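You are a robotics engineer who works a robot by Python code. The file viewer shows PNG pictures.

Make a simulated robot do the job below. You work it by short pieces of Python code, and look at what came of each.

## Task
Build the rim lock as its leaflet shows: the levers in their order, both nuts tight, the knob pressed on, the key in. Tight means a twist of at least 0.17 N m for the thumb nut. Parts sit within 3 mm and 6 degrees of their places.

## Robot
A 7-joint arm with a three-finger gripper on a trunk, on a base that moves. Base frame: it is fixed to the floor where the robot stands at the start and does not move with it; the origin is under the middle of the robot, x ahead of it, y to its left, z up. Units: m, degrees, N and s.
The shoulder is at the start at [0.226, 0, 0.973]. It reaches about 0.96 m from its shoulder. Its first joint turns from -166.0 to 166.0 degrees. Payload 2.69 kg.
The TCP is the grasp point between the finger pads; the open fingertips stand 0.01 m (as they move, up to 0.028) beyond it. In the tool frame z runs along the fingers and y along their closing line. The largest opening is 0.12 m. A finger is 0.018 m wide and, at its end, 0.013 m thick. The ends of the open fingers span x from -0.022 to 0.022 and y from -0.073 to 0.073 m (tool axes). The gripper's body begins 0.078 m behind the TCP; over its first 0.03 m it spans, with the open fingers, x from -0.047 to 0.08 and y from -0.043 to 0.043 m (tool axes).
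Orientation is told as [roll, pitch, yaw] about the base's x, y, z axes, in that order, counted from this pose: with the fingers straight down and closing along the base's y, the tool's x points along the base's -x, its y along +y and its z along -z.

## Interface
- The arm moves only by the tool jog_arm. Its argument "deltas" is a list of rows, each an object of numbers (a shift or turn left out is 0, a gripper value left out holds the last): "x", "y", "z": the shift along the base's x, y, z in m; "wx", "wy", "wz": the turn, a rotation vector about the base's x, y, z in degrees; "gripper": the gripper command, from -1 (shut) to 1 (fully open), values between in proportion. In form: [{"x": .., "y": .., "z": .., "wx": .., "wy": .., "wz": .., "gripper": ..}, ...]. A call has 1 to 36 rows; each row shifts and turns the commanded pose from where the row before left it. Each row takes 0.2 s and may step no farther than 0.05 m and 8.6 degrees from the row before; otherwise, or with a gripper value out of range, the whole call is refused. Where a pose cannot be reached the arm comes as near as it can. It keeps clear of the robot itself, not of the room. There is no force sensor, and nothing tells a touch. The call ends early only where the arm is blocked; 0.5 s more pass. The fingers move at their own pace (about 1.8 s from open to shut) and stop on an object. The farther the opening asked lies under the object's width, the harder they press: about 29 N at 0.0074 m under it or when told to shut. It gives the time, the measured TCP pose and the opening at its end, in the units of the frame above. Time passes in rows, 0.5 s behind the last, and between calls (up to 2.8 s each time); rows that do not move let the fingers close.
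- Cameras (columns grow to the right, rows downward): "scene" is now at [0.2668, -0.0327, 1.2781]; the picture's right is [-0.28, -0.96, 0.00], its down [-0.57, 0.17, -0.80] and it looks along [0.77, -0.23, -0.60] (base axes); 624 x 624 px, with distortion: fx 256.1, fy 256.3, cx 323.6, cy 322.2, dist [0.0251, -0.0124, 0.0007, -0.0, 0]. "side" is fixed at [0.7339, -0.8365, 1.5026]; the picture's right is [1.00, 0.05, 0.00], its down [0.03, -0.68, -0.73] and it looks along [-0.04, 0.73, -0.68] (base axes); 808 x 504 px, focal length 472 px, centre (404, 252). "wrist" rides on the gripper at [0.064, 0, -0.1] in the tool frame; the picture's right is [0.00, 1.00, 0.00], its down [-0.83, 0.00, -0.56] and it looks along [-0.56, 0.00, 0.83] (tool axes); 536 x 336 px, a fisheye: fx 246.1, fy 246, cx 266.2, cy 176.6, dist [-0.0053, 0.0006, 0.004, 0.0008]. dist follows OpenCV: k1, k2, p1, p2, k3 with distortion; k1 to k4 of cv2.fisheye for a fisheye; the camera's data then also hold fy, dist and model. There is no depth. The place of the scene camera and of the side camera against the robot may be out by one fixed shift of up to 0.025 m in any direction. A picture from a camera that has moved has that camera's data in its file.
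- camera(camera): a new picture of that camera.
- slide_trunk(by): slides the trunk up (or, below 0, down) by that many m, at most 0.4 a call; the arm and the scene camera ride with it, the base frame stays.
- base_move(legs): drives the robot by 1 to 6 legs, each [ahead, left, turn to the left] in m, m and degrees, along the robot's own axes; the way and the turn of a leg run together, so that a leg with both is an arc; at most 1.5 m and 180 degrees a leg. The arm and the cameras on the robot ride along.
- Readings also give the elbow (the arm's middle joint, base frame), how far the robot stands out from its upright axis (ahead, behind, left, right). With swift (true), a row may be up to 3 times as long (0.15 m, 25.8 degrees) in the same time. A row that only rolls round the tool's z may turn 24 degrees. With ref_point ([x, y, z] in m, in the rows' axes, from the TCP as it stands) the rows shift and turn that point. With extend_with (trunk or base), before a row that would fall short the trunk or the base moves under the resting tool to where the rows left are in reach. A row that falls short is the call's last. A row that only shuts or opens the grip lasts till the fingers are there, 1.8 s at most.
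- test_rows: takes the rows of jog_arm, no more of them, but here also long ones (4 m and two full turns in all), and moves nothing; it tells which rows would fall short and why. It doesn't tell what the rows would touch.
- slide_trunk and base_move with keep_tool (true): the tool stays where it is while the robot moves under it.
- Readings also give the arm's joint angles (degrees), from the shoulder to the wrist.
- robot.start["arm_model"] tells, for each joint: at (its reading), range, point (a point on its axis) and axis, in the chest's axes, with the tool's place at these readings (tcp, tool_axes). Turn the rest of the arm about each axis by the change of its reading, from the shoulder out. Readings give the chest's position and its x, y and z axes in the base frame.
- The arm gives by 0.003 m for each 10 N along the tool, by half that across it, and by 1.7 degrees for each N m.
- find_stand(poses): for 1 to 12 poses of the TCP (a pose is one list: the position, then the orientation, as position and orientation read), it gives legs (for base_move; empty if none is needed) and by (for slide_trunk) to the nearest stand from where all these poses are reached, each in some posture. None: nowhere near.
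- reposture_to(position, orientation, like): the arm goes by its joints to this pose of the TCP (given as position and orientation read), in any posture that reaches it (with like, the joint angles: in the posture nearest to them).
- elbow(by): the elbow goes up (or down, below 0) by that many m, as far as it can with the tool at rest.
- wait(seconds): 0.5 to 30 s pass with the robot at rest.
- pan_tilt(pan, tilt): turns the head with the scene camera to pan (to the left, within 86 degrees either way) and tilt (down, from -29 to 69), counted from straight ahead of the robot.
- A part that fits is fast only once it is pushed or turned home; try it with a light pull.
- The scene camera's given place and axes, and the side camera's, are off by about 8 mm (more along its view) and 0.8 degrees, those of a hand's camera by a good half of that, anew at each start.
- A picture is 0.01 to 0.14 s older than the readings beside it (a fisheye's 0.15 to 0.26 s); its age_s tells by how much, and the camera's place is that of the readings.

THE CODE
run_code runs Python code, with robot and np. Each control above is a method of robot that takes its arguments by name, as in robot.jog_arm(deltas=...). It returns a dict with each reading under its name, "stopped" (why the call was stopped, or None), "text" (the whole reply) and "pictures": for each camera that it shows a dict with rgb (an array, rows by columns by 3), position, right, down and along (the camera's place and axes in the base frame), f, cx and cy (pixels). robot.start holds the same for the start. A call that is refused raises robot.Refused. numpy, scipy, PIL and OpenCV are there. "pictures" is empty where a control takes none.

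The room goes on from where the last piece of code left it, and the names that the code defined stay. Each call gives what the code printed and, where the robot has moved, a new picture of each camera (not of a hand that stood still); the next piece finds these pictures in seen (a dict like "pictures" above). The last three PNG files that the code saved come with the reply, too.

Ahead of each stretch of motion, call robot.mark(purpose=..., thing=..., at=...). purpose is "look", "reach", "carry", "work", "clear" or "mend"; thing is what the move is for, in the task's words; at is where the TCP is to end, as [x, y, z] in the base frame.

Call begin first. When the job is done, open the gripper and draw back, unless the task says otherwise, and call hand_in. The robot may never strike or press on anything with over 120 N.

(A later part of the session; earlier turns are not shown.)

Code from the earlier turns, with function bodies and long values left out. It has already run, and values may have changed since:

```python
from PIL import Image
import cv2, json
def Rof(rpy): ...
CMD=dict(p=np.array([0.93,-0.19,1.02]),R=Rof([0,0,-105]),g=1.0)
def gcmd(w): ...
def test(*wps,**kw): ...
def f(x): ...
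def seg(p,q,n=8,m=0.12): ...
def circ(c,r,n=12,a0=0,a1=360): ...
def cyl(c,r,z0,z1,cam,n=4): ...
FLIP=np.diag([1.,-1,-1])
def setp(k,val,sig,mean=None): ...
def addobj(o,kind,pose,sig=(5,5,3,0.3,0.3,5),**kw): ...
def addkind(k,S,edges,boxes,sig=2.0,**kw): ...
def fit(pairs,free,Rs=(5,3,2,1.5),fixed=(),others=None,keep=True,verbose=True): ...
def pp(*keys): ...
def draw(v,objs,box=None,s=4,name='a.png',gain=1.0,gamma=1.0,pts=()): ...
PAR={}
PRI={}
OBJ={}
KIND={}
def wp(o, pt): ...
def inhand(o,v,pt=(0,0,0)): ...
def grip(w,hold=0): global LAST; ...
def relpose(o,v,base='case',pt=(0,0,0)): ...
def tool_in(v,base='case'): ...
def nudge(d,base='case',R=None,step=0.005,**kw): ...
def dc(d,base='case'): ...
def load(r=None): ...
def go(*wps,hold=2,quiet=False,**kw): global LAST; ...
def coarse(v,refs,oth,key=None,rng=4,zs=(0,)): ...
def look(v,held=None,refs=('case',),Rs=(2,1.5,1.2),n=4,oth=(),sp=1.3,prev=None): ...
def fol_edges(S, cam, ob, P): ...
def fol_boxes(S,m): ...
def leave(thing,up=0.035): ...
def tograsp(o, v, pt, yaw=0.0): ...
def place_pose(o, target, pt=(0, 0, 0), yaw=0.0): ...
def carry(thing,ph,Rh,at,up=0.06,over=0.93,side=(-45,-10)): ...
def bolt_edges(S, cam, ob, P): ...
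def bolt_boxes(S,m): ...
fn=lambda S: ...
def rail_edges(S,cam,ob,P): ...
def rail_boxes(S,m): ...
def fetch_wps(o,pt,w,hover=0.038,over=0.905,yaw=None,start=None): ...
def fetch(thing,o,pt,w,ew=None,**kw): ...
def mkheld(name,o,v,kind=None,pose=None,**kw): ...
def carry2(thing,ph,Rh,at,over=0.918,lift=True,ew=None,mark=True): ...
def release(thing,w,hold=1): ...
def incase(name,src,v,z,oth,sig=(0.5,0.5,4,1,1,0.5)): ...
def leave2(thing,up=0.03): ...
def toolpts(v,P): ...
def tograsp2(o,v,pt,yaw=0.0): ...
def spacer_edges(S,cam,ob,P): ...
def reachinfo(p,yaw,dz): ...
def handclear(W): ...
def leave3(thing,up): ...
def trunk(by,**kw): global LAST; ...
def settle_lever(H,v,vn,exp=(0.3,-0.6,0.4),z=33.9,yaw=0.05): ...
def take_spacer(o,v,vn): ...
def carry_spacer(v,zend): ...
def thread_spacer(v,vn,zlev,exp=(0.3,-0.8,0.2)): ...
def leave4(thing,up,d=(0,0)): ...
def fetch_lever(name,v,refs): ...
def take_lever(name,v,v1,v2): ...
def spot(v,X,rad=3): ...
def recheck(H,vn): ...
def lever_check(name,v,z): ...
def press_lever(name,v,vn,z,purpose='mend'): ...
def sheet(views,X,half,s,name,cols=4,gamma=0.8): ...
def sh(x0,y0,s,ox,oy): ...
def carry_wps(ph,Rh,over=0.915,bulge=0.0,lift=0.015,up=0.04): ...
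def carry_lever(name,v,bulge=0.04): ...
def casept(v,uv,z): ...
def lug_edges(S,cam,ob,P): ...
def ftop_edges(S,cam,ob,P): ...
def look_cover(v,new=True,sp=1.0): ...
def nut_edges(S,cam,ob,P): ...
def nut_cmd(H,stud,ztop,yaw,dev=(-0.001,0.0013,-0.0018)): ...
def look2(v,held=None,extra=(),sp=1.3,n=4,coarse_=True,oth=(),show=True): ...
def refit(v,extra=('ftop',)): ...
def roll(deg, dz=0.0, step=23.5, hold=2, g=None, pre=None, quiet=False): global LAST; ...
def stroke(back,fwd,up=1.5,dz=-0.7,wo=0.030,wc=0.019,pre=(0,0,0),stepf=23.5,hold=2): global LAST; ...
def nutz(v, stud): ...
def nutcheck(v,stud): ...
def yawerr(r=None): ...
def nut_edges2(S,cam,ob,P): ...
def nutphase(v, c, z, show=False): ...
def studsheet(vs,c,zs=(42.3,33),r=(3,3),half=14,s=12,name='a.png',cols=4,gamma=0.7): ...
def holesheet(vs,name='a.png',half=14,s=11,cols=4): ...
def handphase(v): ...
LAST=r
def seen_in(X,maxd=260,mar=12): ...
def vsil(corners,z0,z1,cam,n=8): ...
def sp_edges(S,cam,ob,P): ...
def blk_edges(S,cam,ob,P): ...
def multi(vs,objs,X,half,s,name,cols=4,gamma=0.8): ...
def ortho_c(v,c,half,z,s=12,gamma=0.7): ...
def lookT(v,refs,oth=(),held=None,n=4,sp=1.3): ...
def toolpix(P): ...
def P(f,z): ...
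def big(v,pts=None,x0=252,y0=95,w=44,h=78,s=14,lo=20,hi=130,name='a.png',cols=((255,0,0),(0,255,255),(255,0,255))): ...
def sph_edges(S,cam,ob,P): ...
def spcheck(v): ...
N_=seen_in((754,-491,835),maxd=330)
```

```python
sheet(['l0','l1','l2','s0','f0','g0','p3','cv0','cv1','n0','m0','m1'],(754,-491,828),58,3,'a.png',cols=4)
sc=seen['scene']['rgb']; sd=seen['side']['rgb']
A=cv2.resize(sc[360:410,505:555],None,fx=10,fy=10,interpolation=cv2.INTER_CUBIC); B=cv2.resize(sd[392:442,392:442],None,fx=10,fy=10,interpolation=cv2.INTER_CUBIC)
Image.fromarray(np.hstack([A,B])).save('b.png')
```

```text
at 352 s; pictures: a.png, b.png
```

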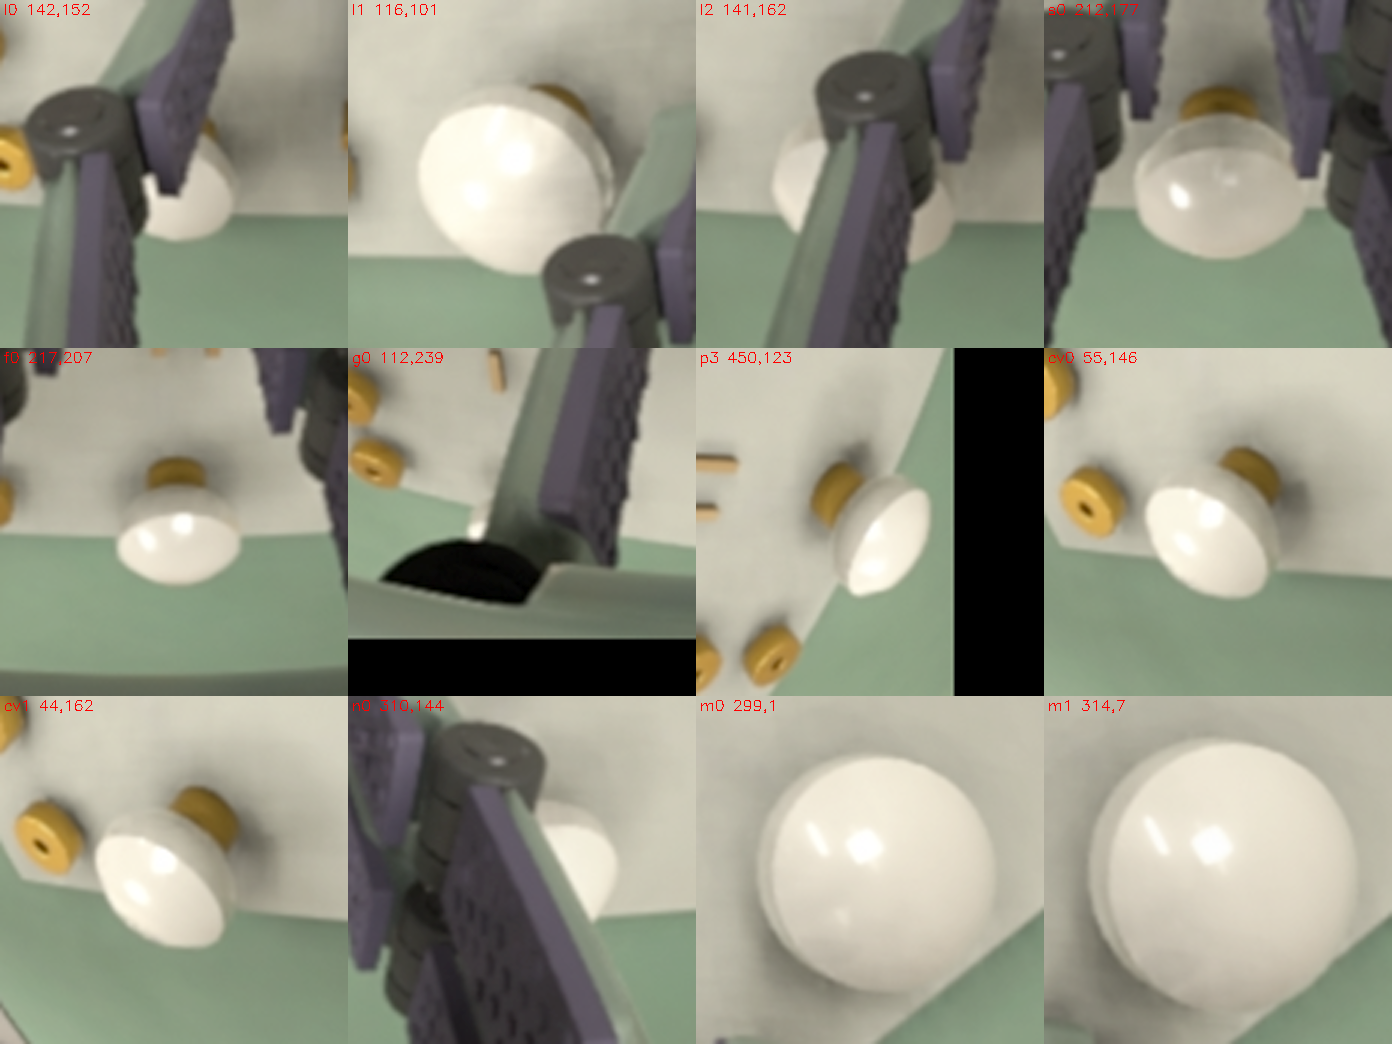

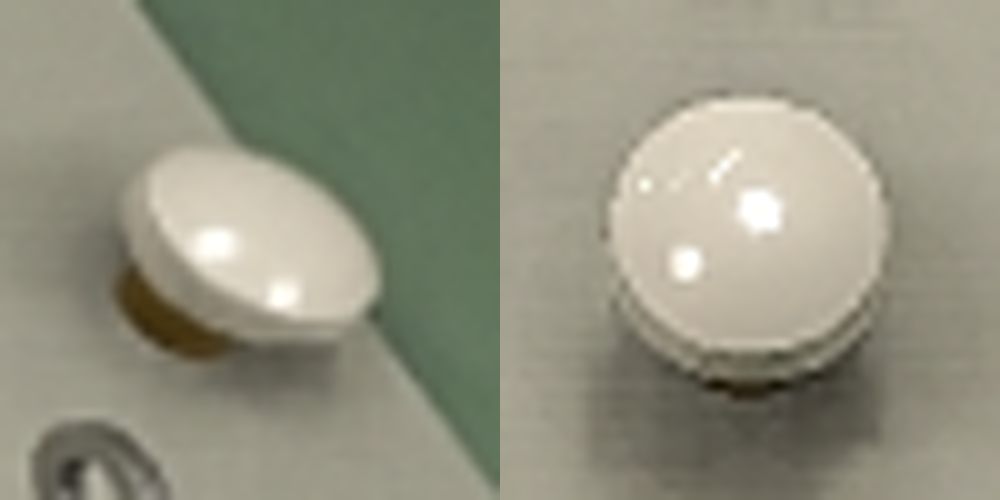

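```python
print(seg((0,0,0),(1,0,0),2)); print(circ((0,0,0),2,3)); print(cyl((0,0),3,0,5,np.array([50,0,100.]),2))
```

```text
(array([[0.12, 0.  , 0.  ],
       [0.88, 0.  , 0.  ]]), array([[1., 0., 0.],
       [1., 0., 0.]]))
(array([[ 2.    ,  0.    ,  0.    ],
       [-1.    ,  1.7321,  0.    ],
       [-1.    , -1.7321,  0.    ]]), array([[-0.   ,  1.   ,  0.   ],
       [-0.866, -0.5  ,  0.   ],
       [ 0.866, -0.5  ,  0.   ]]))
[(array([[0.18  , 2.9946, 0.6   ],
       [0.18  , 2.9946, 4.4   ]]), array([[0., 0., 1.],
       [0., 0., 1.]])), (array([[ 0.18  , -2.9946,  0.6   ],
       [ 0.18  , -2.9946,  4.4   ]]), array([[0., 0., 1.],
       [0., 0., 1.]]))]
at 352 s; pictures: none, as the robot has not moved
```

```python
def revsil(prof,cam,N=40,c=(0,0)):
    th=np.radians(np.arange(0,360,1.0)); prof=np.array(prof,float)
    P=np.stack([c[0]+np.outer(prof[:,0],np.cos(th)),c[1]+np.outer(prof[:,0],np.sin(th)),np.repeat(prof[:,1:],len(th),1)],-1).reshape(-1,3)
    c0=np.array([c[0],c[1],prof[:,1].mean()]); w=c0-cam; w=w/np.linalg.norm(w); u=np.cross(w,[0,0,1.0]); u/=np.linalg.norm(u); v=np.cross(w,u)
    D=P-cam; Q=np.stack([D@u,D@v],1)/(D@w)[:,None]; a=np.radians(np.arange(N)*360/N+2.0)
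    i=(Q@np.stack([np.cos(a),np.sin(a)])).argmax(0); T=np.outer(-np.sin(a),u)+np.outer(np.cos(a),v)
    return P[i],T
def knob_prof(S):
    R,z1,z2,z3=S['R'],S['z1'],S['z2'],S['z3']; h=z3-z2; Rs=(R*R+h*h)/(2*h)
    pr=[(S['R1'],z1),(R,z1+S['c']),(R,z2)]
    pr+=[(r,z3-Rs+np.sqrt(Rs*Rs-r*r)) for r in np.linspace(R,0.5,9)[1:]]
    return pr
def knob_edges(S,cam,ob,P):
    a=np.degrees(np.arctan2(cam[1],cam[0])); E=[revsil(knob_prof(S),cam)]
    E.append(circ((0,0,S['z2']),S['R'],12,a-60,a+60))
    if ob.get('base',True): E.append(circ((0,0,0.2),S['R0'],10,a-70,a+70))
    return E
addkind('knob',dict(R=(23,2),R1=(21,2),c=(2,1),z1=(18,4),z2=(28,4),z3=(35,4),R0=(12.5,2)),knob_edges,lambda S,m:[(-16,16,-16,16,S['z1']+1,S['z2']-1),(-21,21,-7,7,S['z1']+1,S['z2']-1),(-7,7,-21,21,S['z1']+1,S['z2']-1)] if m<0 else [(-S['R']-m,S['R']+m,-S['R']-m,S['R']+m,S['z1'],S['z2'])],sig=2)
addobj('knob','knob',(754,-491,806.9,0,0,85.6),(3,3,0.2,0.05,0.05,0.01),fm=0.5,thr=3)
VK=['l1','l2','s0','s1','f0','p3','cv0','cv1','cv2','m0','m1','n0']
multi(VK,['knob'],(754,-491,828),58,3,'a.png',cols=4)
```

```text
at 352 s; pictures: a.png
```

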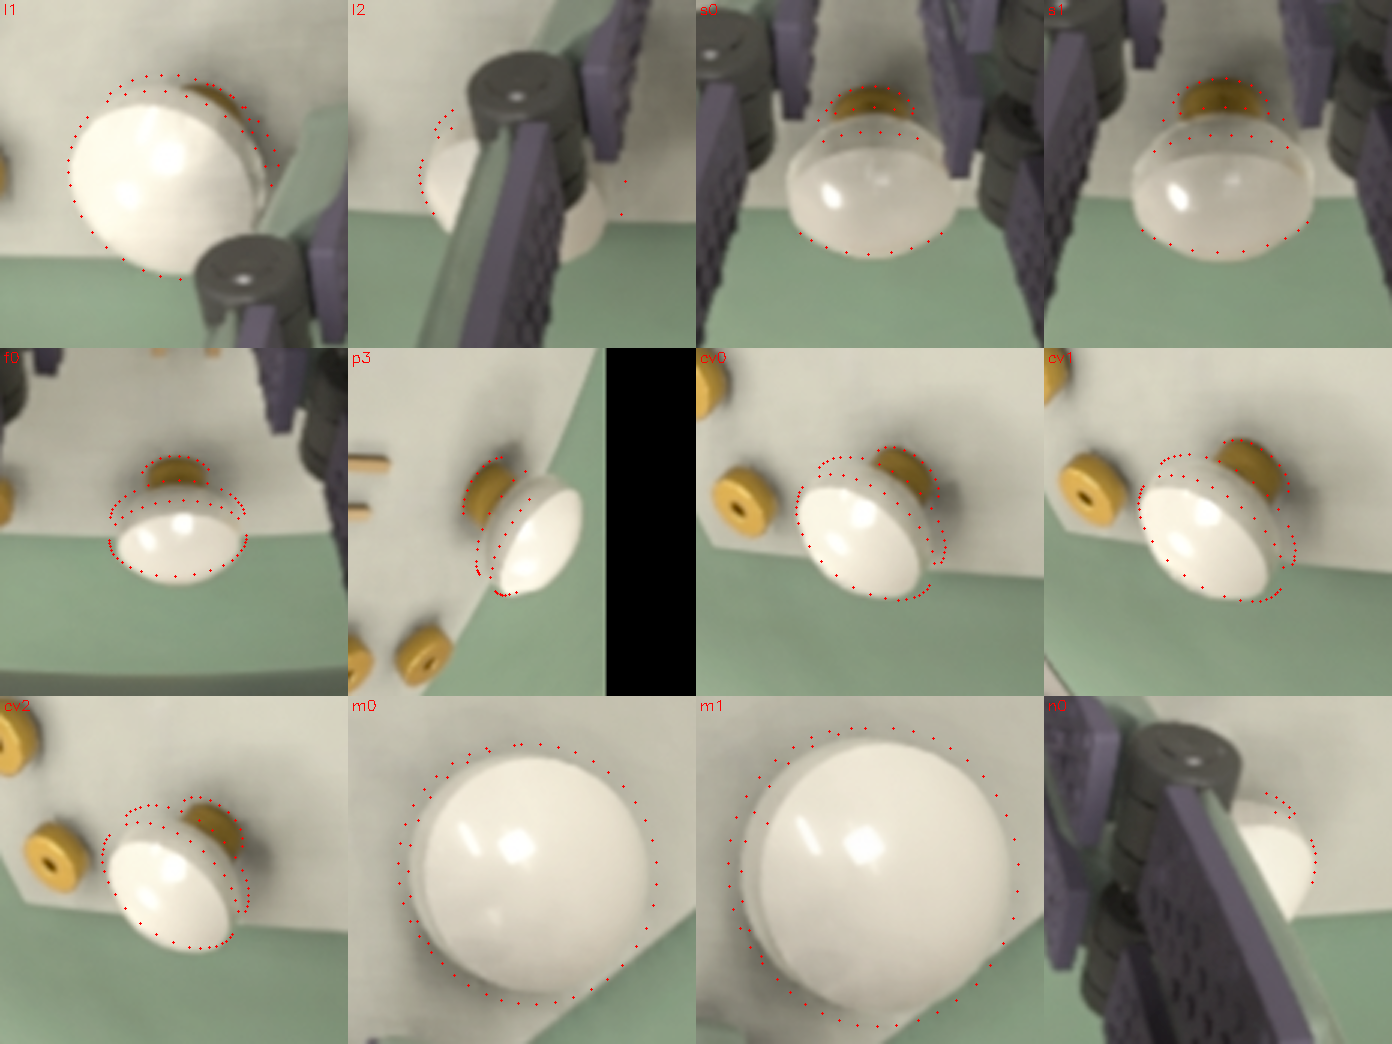

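```python
names=KIND['knob']['names']; 
for n_,val in dict(R=20.3,R1=17.5,c=4,z1=20,z2=32.5,z3=39,R0=11.3).items(): PAR['s_knob'][names.index(n_)]=val; PRI['s_knob'][0][names.index(n_)]=val
VK2=['l1','s0','s1','f0','p3','cv0','cv1','cv2','m0','m1']
fit([('knob',v) for v in VK2],['o_knob','s_knob'],Rs=(3,2,1.5,1.2),others={v:[] for v in VK2},keep=False); pp('o_knob'); pp('s_knob')
multi(['l1','s0','f0','p3','cv0','cv1','m0','m1','s1'],['knob'],(754,-491,832),52,4,'a.png',cols=3)
```

```text
knob@l1 n36 med0.39 in0.69 | knob@s0 n34 med0.16 in0.88 | knob@s1 n39 med0.30 in0.67 | knob@f0 n47 med0.44 in0.55 | knob@p3 n26 med0.19 in0.88 | knob@cv0 n45 med0.12 in1.00 | knob@cv1 n45 med0.52 in0.49 | knob@cv2 n30 med0.69 in0.37 | knob@m0 n38 med0.11 in0.95 | knob@m1 n39 med0.16 in0.90
o_knob [ 753.73 -490.14  806.7    -0.      0.     85.6 ] +- [0.04 0.06 0.17 0.05 0.05 0.01]
s_knob {'R': 20.09, 'R1': 18.35, 'c': 4.49, 'z1': 18.55, 'z2': 31.12, 'z3': 40.54, 'R0': 11.63}
at 352 s; pictures: a.png
```

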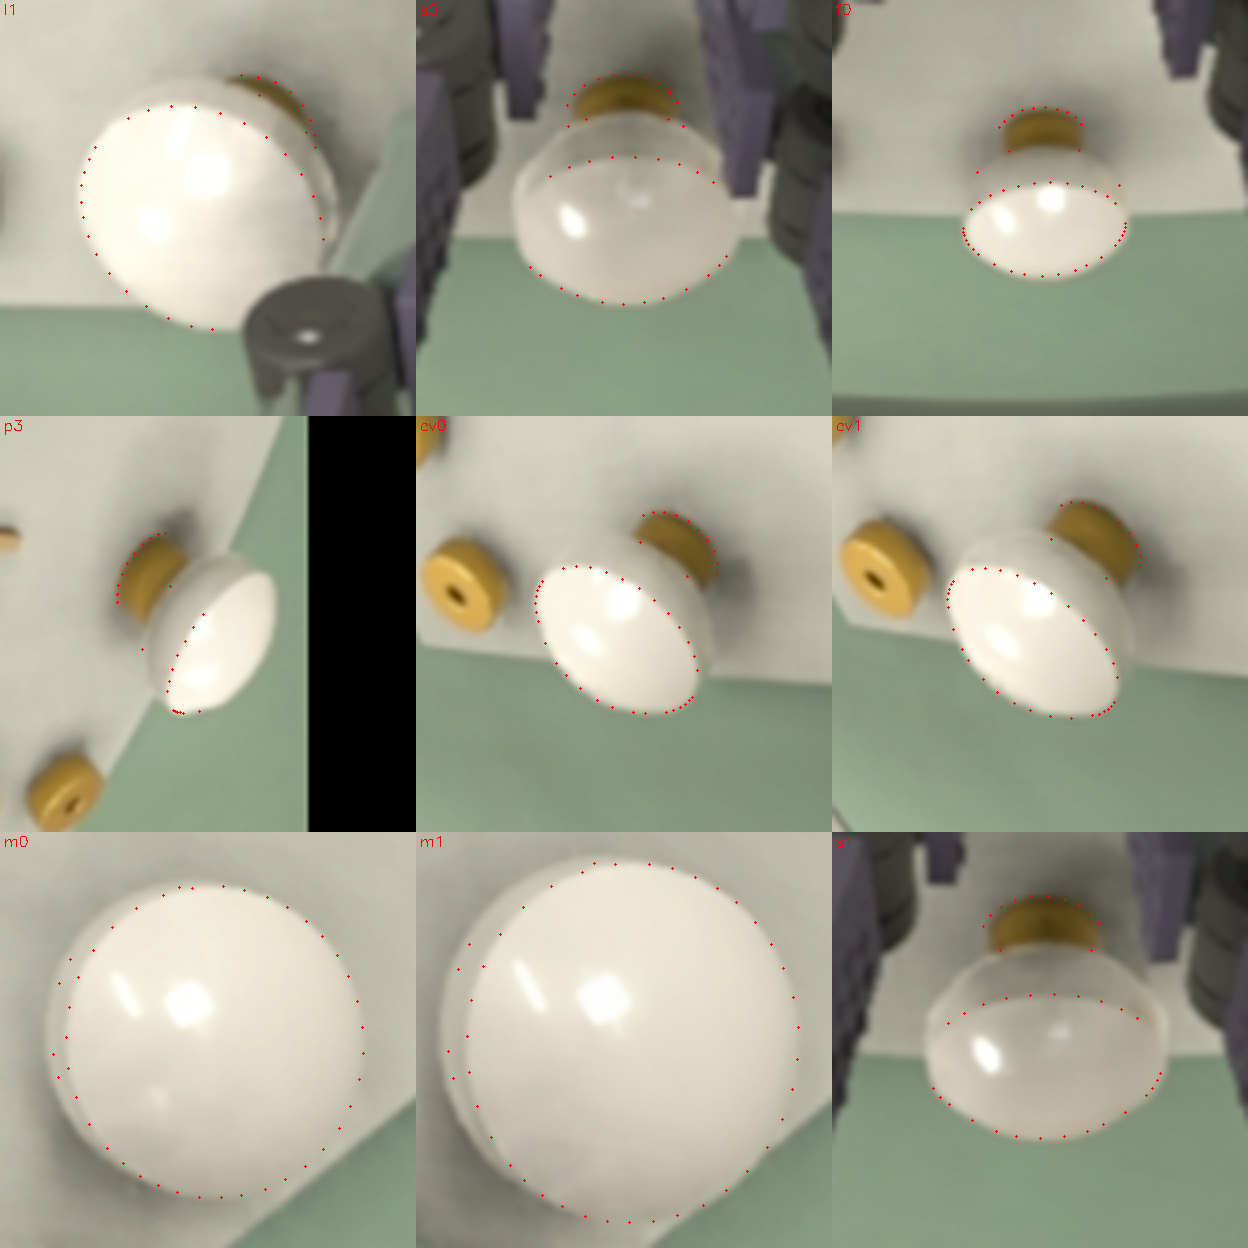

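```python
p1=CMD['p']+[0,0,0.040]
robot.mark(purpose='clear',thing='spindle',at=[float(v) for v in p1])
go((CMD['p']+[0,0,0.010],None,None,0.01),(p1,Rof([0,0,-119.1]),None,0.016),ease=False,hold=1)
look2('d10',None,('ftop',),oth=('spinC',),n=3)
setp('o_spinC',PAR['o_spinC'].copy(),[1,1,0.4,1,1,1],[27,-10.7,56.25,0,0,-0.3])
fit([('spinC','d9'),('spinC','d10')],['o_spinC'],Rs=(2,1.5,1.2),others={'d9':[],'d10':[]},keep=False); pp('o_spinC'); print(relpose('spinC','d10',pt=(0,0,11.3)))
draw('d10',['spinC','ftop'],box=(230,85,320,165),s=10,name='a.png',gamma=0.7)
```

```text
t 353.6 rows 4 stop None err [-3.7  2.6  2. ] [ 0.3 -0.1  0.2] w 0.0219 q [-30.1, 106.0, -93.7, 56.5, -74.5, 95.6, -14.9] chest 1.0229 [0.0, 0.0] leaf 0.142
[('case', 71, 0.12), ('coverC', 89, 0.19)]
v_d10 [-2.54  1.58  2.05  0.15 -0.12 -0.04] +- [0.27 0.28 0.23 0.15 0.13 0.1 ]
spinC@d9 n38 med0.17 in0.87 | spinC@d10 n45 med0.22 in0.64
o_spinC [ 27.82 -10.55  56.39  -1.22  -0.75  -0.03] +- [0.21 0.06 0.36 0.31 0.67 0.95]
(array([ 27.67, -10.3 ,  67.69]), array([-1.22, -0.75, -0.02]))
at 354 s; pictures: scene, wrist, side, a.png
```

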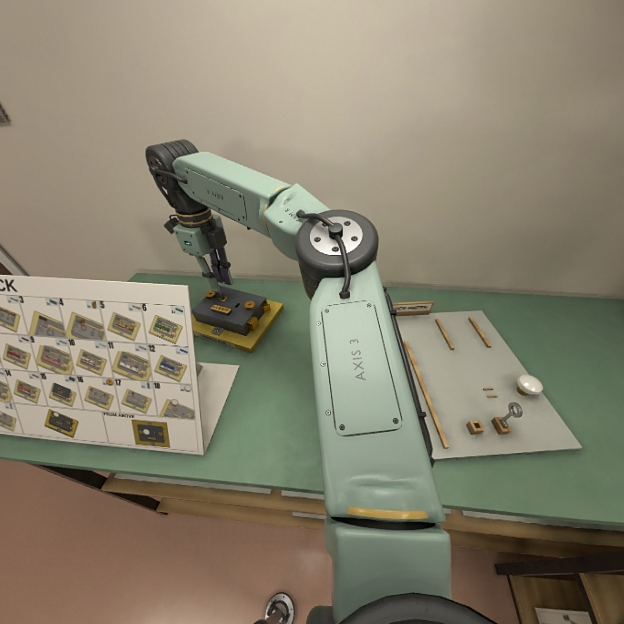

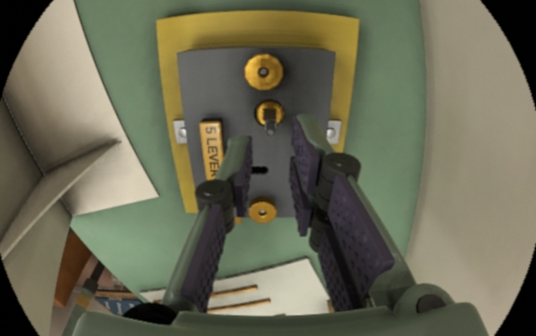

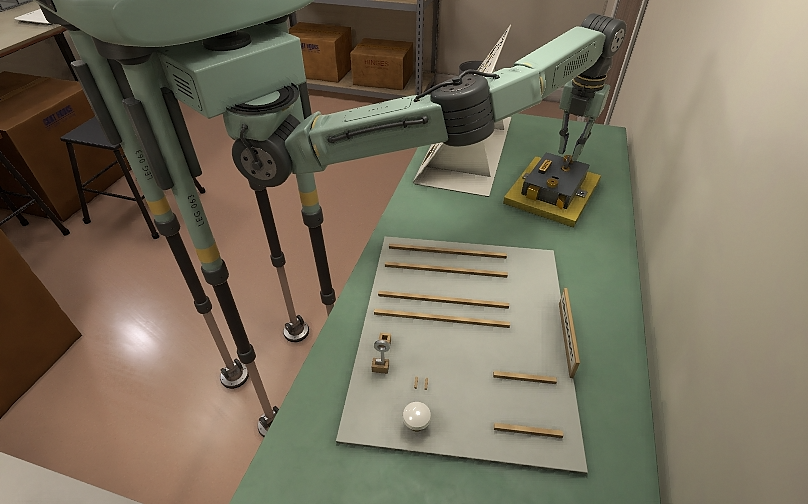

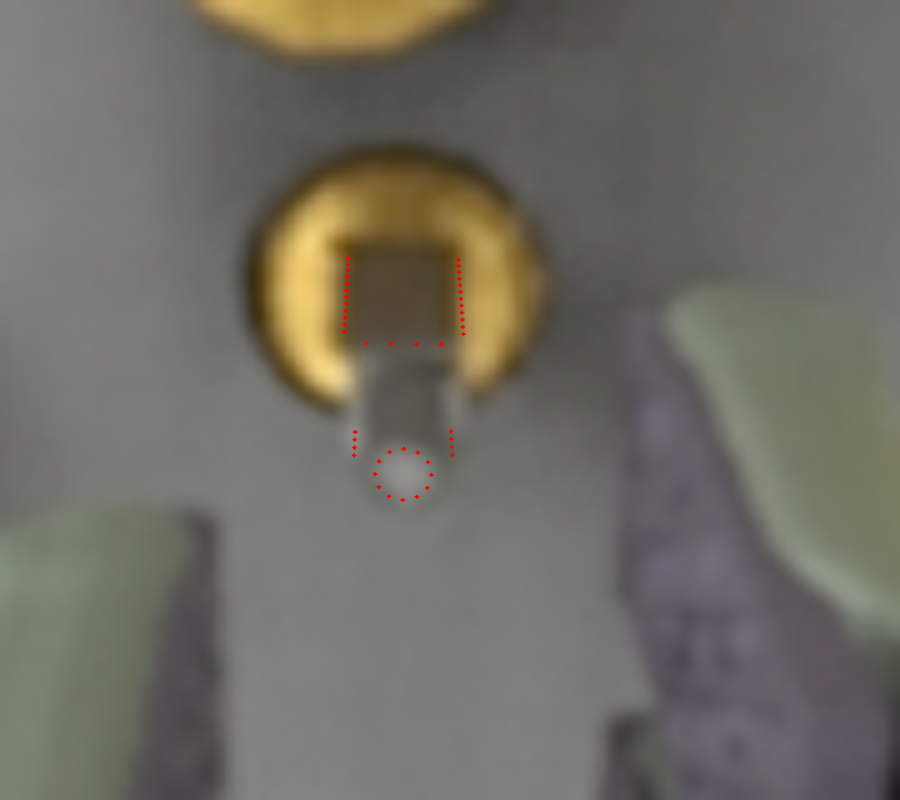

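```python
PIN=np.array([27.55,-10.3,67.6])
pK=wp('knob',(0,0,45.5)); ph=pK-np.array([-0.0018,0.0015,0.0003])+[0,0,0.026]
p0=CMD['p'].copy(); d=ph-p0; L=np.linalg.norm(d[:2])
def P(f,z): q=p0+d*f; q[2]=z; return q
W=[(P(0.04/L,0.94),-118,gcmd(0.056),0.04),(P(0.6,0.935),-104,None,0.047),(P(1-0.05/L,0.915),-96,None,0.047),(P(1-0.008/L,0.895),-94.4,None,0.035),(ph,None,None,0.02)]
test(*W); print(handclear(W))
robot.mark(purpose='reach',thing='knob',at=[float(v) for v in pK])
go(*W)
lookT('e0',('knob','cradle')); print(inhand('knob','e0'))
draw('e0',['knob','cradle'],box=(150,30,390,230),s=4,name='a.png')
```

```text
every row is in reach
(array([0.19 , 0.197]), 21)
t 358.3 rows 23 stop None err [-1.4  2.2  1.7] [-0.2 -0.2  0.1] w 0.0558 q [65.6, 97.5, -82.8, 99.6, -81.5, 95.6, -91.6] chest 1.0206 [0.0, 0.0] leaf 0.374
knob@e0 n40 med0.13 in0.80 | cradle@e0 n24 med0.23 in0.88
v_e0 [-2.05  1.98  2.03  0.15 -0.01  0.06] +- [0.21 0.23 0.3  0.2  0.23 0.13]
(array([ -0.66,  -0.29, -73.23]), array([-0.01,  0.16, -0.06]))
at 358 s; pictures: scene, wrist, side, a.png
```

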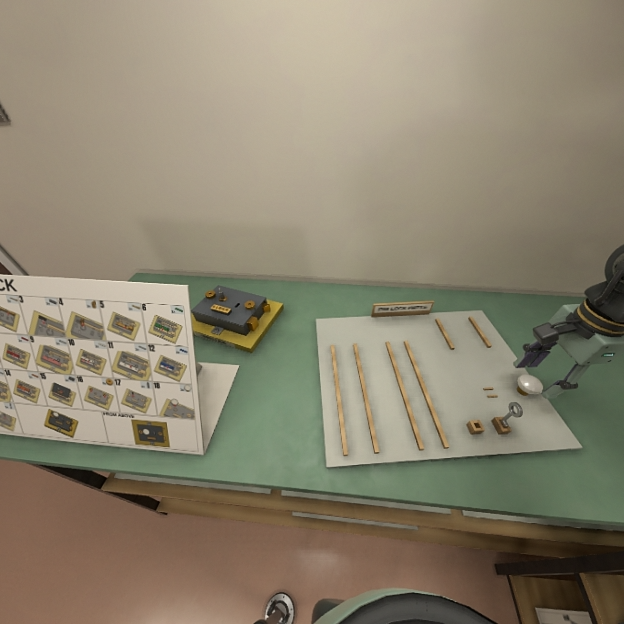

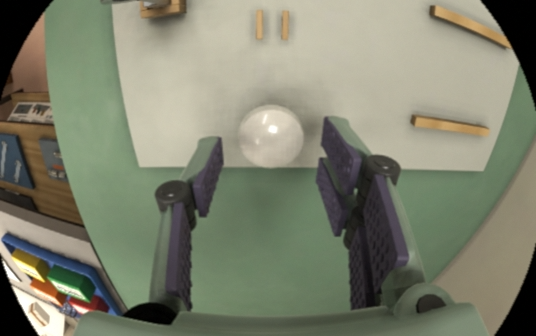

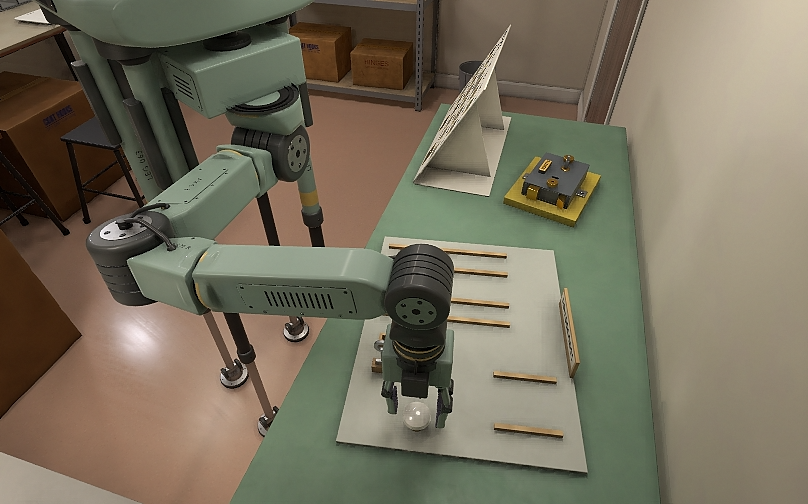

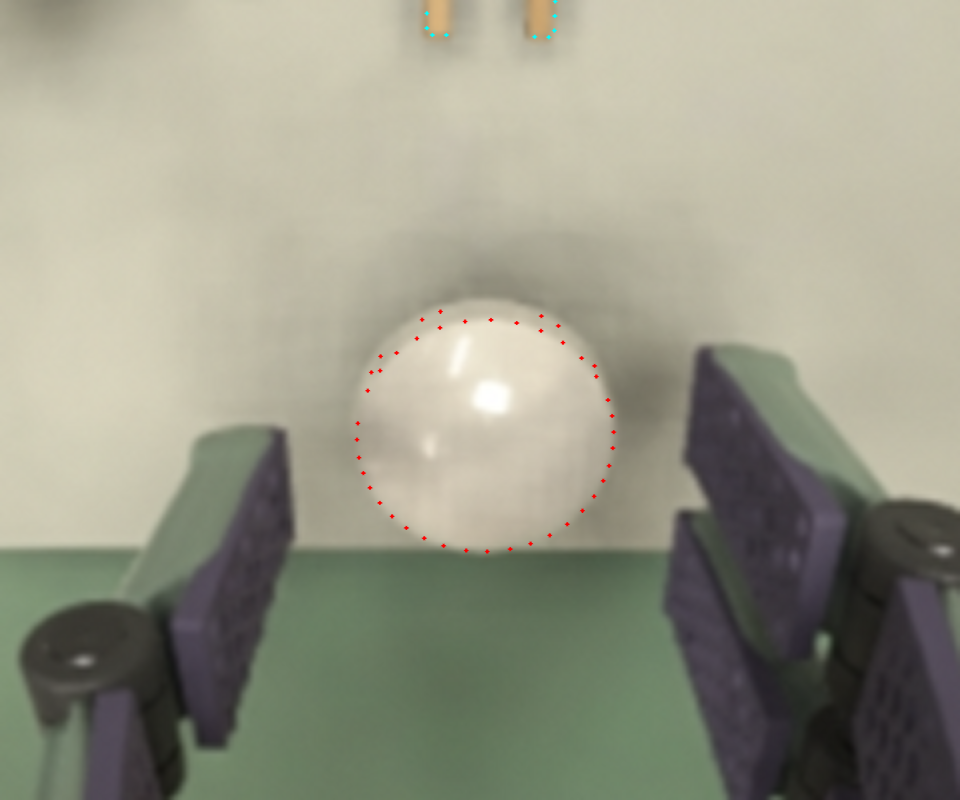

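```python
t_,_=inhand('knob','e0'); dd=t_-np.array([0,-0.3,-44.0])
p=CMD['p']+CMD['R']@FLIP@dd/1000
go((p,None,gcmd(0.052),0.012))
lookT('e1',('knob','cradle')); print(inhand('knob','e1'),load())
draw('e1',['knob','cradle'],box=(170,50,380,230),s=4,name='a.png')
```

```text
t 359.4 rows 5 stop None err [-2.7  2.   0.7] [-0.2 -0.2  0.1] w 0.0519 q [65.9, 95.4, -85.4, 100.6, -84.0, 93.3, -91.3] chest 1.0206 [0.0, 0.0001] leaf 0.374
knob@e1 n39 med0.12 in0.90 | cradle@e1 n22 med0.10 in0.95
v_e1 [-2.62  1.98  0.6   0.14 -0.05  0.06] +- [0.1  0.13 0.19 0.18 0.22 0.11]
(array([  0.14,  -0.84, -42.57]), array([ 0.03,  0.14, -0.06])) 2.4
at 359 s; pictures: scene, wrist, side, a.png
```

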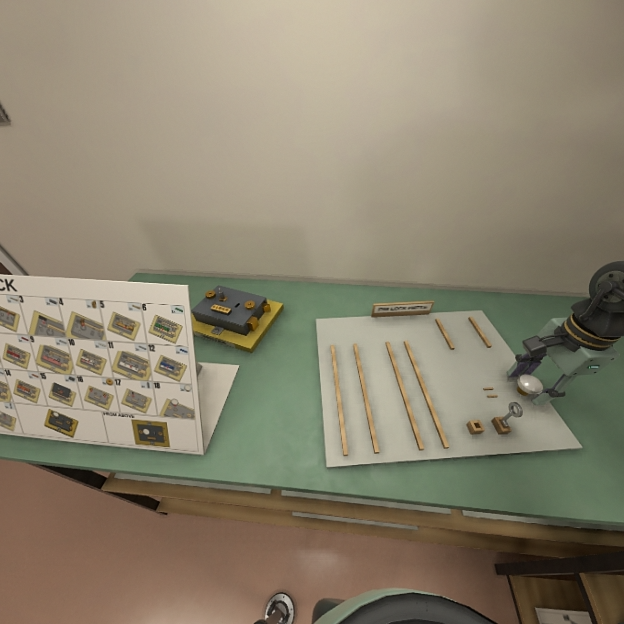

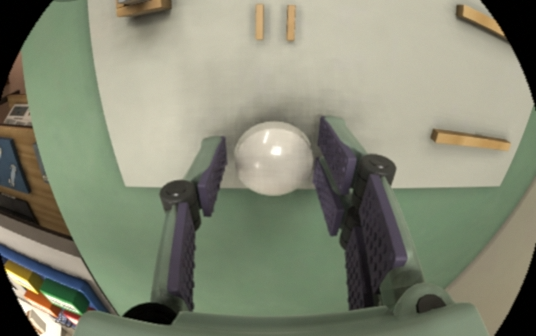

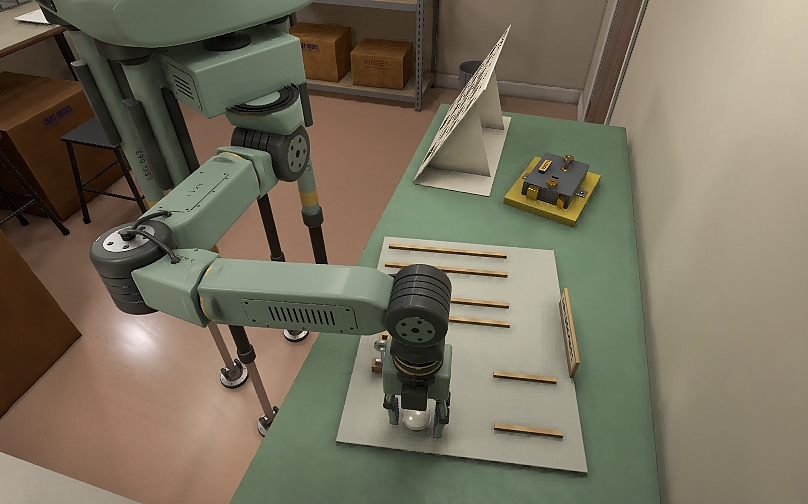

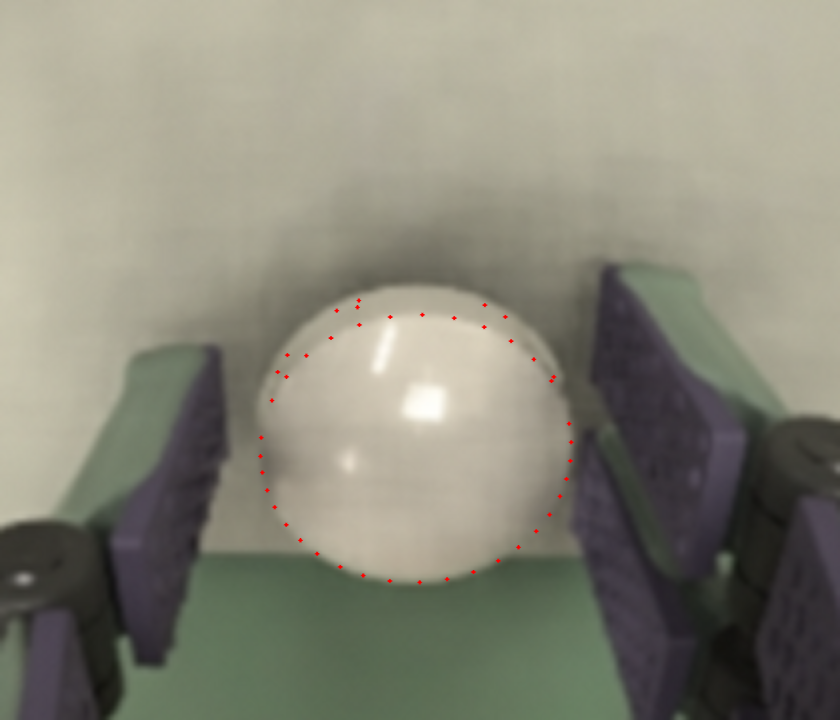

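```python
grip(0.030,hold=1)
lookT('e2',('cradle','rail')); 
OBJ['knob']['base']=False
mkheld('knobH','knob','e2',sig=(1,1,0.6,0.7,0.7,0.01)); print(inhand('knob','e2'),load())
draw('e2',['knobH'],box=(200,90,350,220),s=6,name='a.png')
```

```text
t 360.4 grip 0.0408 None err [-2.6  1.9  0.7]
cradle@e2 n24 med0.12 in1.00
v_e2 [-2.4   2.07  1.29  0.03 -0.01 -0.01] +- [0.34 0.21 0.81 0.24 0.25 0.23]
knobH@e2 n40 med0.13 in0.78
o_knobH [  0.25  -0.41 -42.08   0.01   0.28   0.01] +- [0.35 0.24 0.3  0.49 0.41 0.01]
(array([  0.12,  -0.65, -43.26]), array([0.  , 0.03, 0.01])) 2.4
at 360 s; pictures: scene, wrist, side, a.png
```

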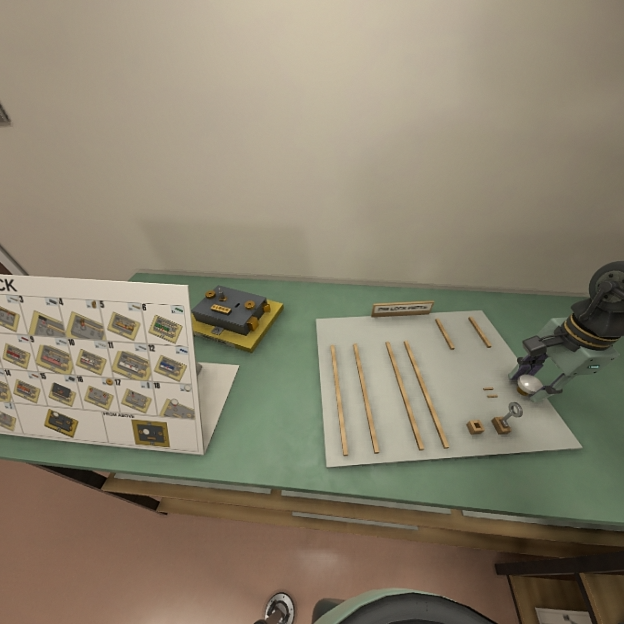

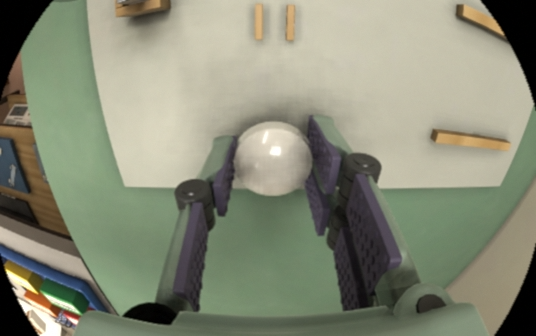

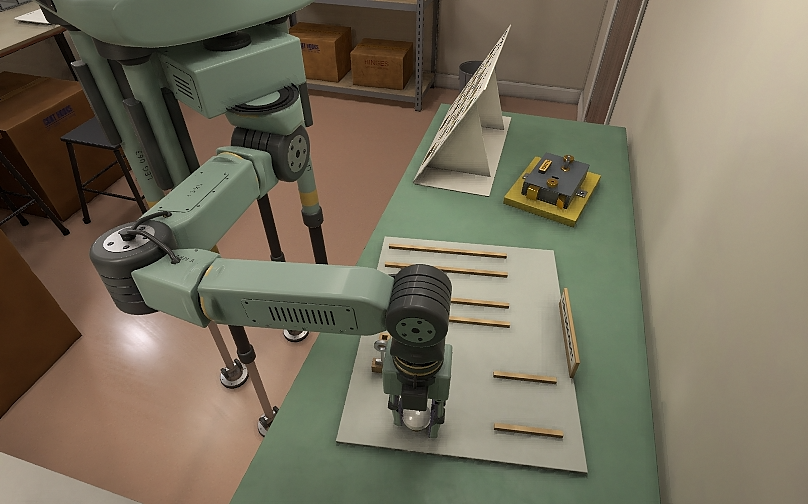

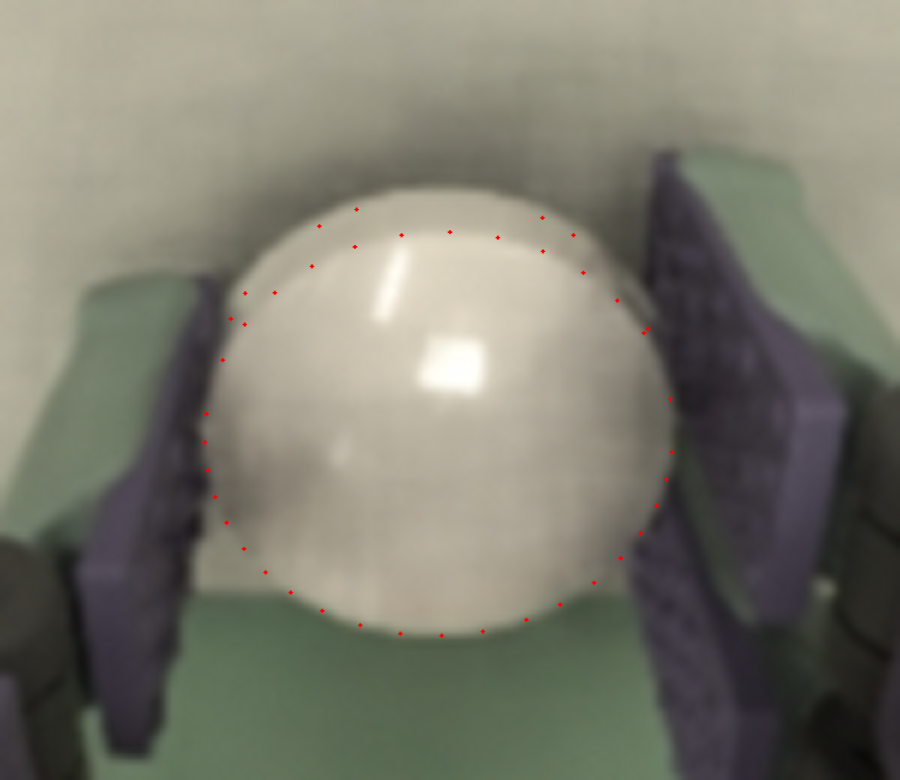

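```python
setp('o_knobH',[0.2,-0.45,-42.4,0,0.1,0],[0.6,0.6,0.6,0.5,0.5,0.01])
Rh=Rof([0,0,-119.1])
ph=wp('case',PIN+[0,0,4.5])-Rh@FLIP@PAR['o_knobH'][:3]/1000-np.array([-0.0026,0.0008,0.0008])
p0=CMD['p'].copy(); d=ph-p0; L=np.linalg.norm(d[:2]); print(ph)
def P(f,z): q=p0+d*f; q[2]=z; return q
W=[(p0+[0,0,0.018],None,None,0.018),(P(0.025/L,0.90),-95.5,None,0.04),(P(0.5,0.95),-108,None,0.047),(P(1-0.04/L,0.957),-118,None,0.047),(P(1-0.008/L,0.951),Rh,None,0.035),(ph,None,None,0.015)]
test(*W); print(handclear(W))
robot.mark(purpose='carry',thing='knob',at=[float(v) for v in ph-[0,0,0.005]])
go(*W)
def kcheck(v,pic=True):
    look2(v,'knobH',('nutF',),show=False)
    print(v,'dev',PAR['v_'+v].round(2),'stem',relpose('knobH',v),'tool',tool_in(v)[0],'load',load(),'w',LAST['gripper_width'])
    if pic: draw(v,['case','coverC','knobH','nutF'],box=(140,10,400,250),s=4,name='a.png',gamma=0.8)
kcheck('e3')
```

```text
[1.0916 0.1441 0.9369]
every row is in reach
(array([0.188, 0.196]), 21)
t 365.2 rows 23 stop None err [-3.5  2.6  0.3] [-0.2  0.1  0.2] w 0.0408 q [-32.0, 106.6, -94.5, 53.8, -74.0, 96.4, -15.6] chest 1.0234 [0.0001, 0.0] leaf 0.139
o_knobH [  0.34  -0.42 -41.78  -0.05   0.36   0.  ] +- [0.3  0.2  0.3  0.39 0.35 0.01]
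e3 dev [-3.33  0.7   0.54 -0.02 -0.03 -0.07] stem (array([27.25, -9.7 , 72.46]), array([-0.1 ,  0.41, -0.06])) tool [ 26.95  -9.25 114.24] load -0.0 w 0.0408
at 365 s; pictures: scene, wrist, side, a.png
```

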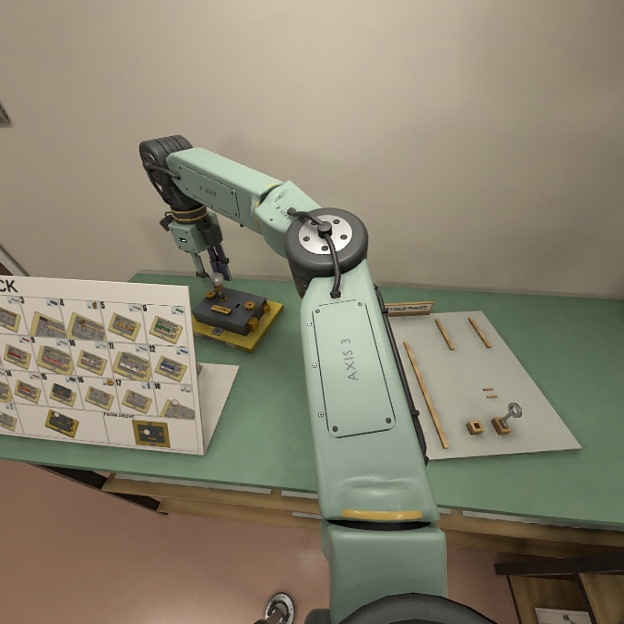

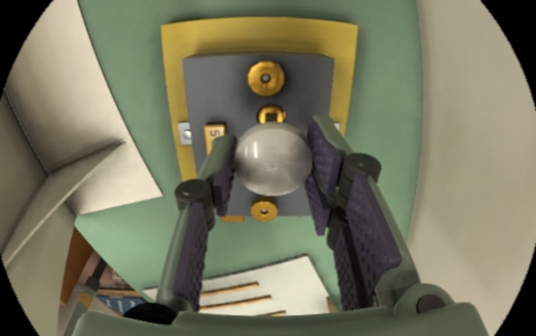

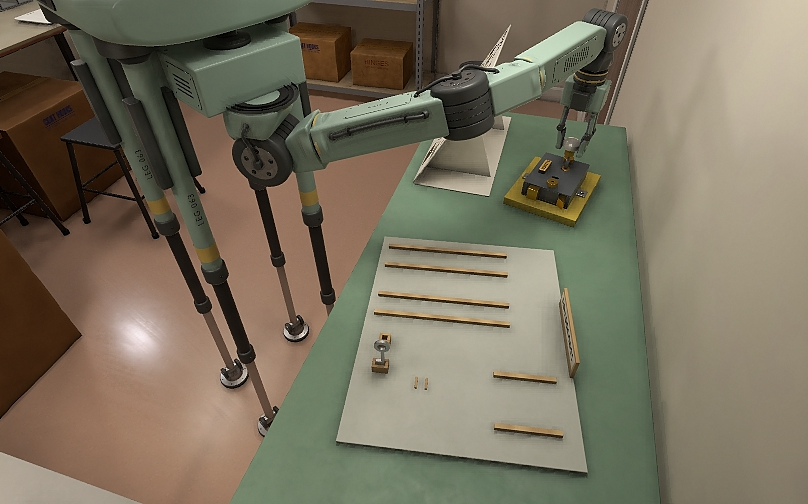

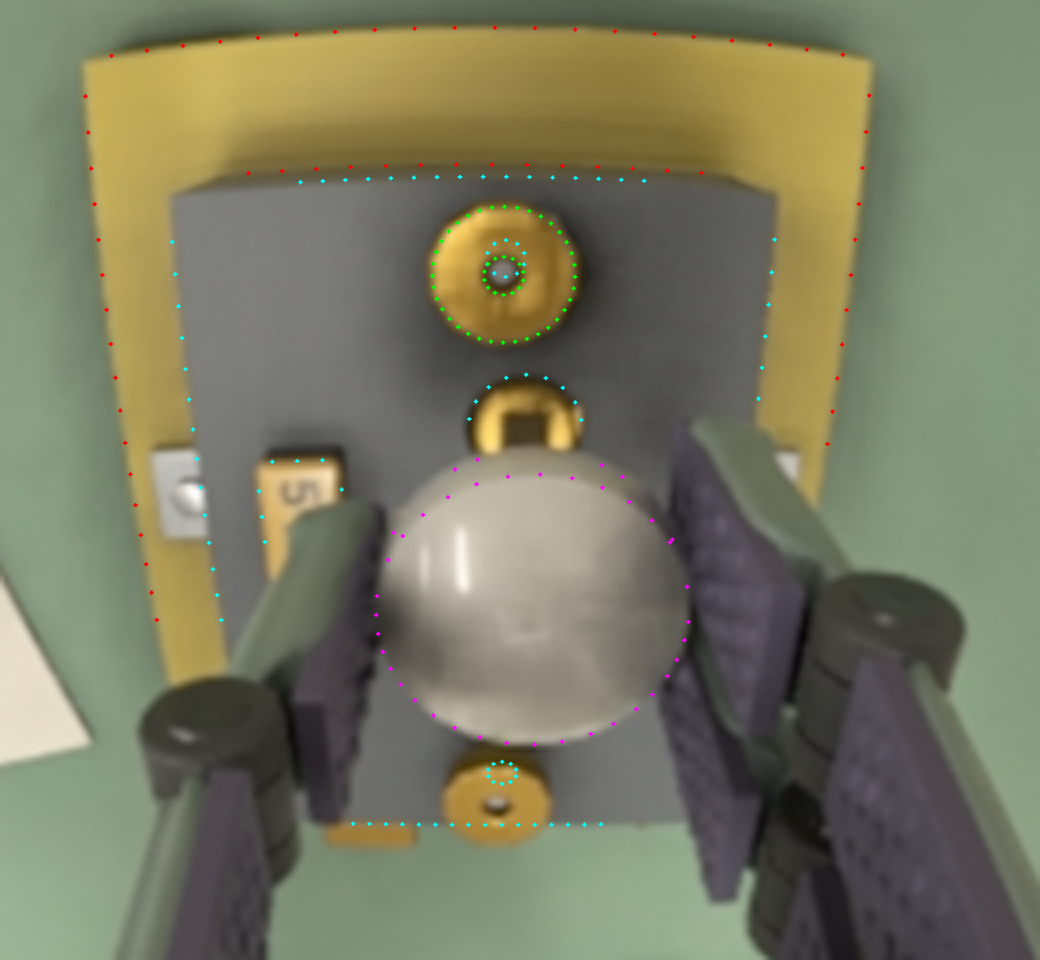

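```python
p1=CMD['p']+dc((0.35,-0.6,-2.5)); go((p1,None,None,0.003),(p1+[0,0,-0.005],None,None,0.0025))
kcheck('e4')
```

```text
t 366.3 rows 5 stop None err [-3.  3.  1.] [-0.2  0.1  0.2] w 0.0408 q [-31.9, 106.1, -94.7, 54.2, -74.3, 95.8, -15.6] chest 1.0234 [0.0, 0.0] leaf 0.138
o_knobH [  0.38  -0.41 -41.72  -0.09   0.34  -0.  ] +- [0.3  0.2  0.3  0.38 0.34 0.01]
e4 dev [-3.28  0.82  0.34  0.01 -0.04 -0.07] stem (array([ 27.79, -10.29,  64.82]), array([-0.13,  0.36, -0.06])) tool [ 27.42  -9.84 106.54] load 2.4 w 0.0408
at 366 s; pictures: scene, wrist, side, a.png
```

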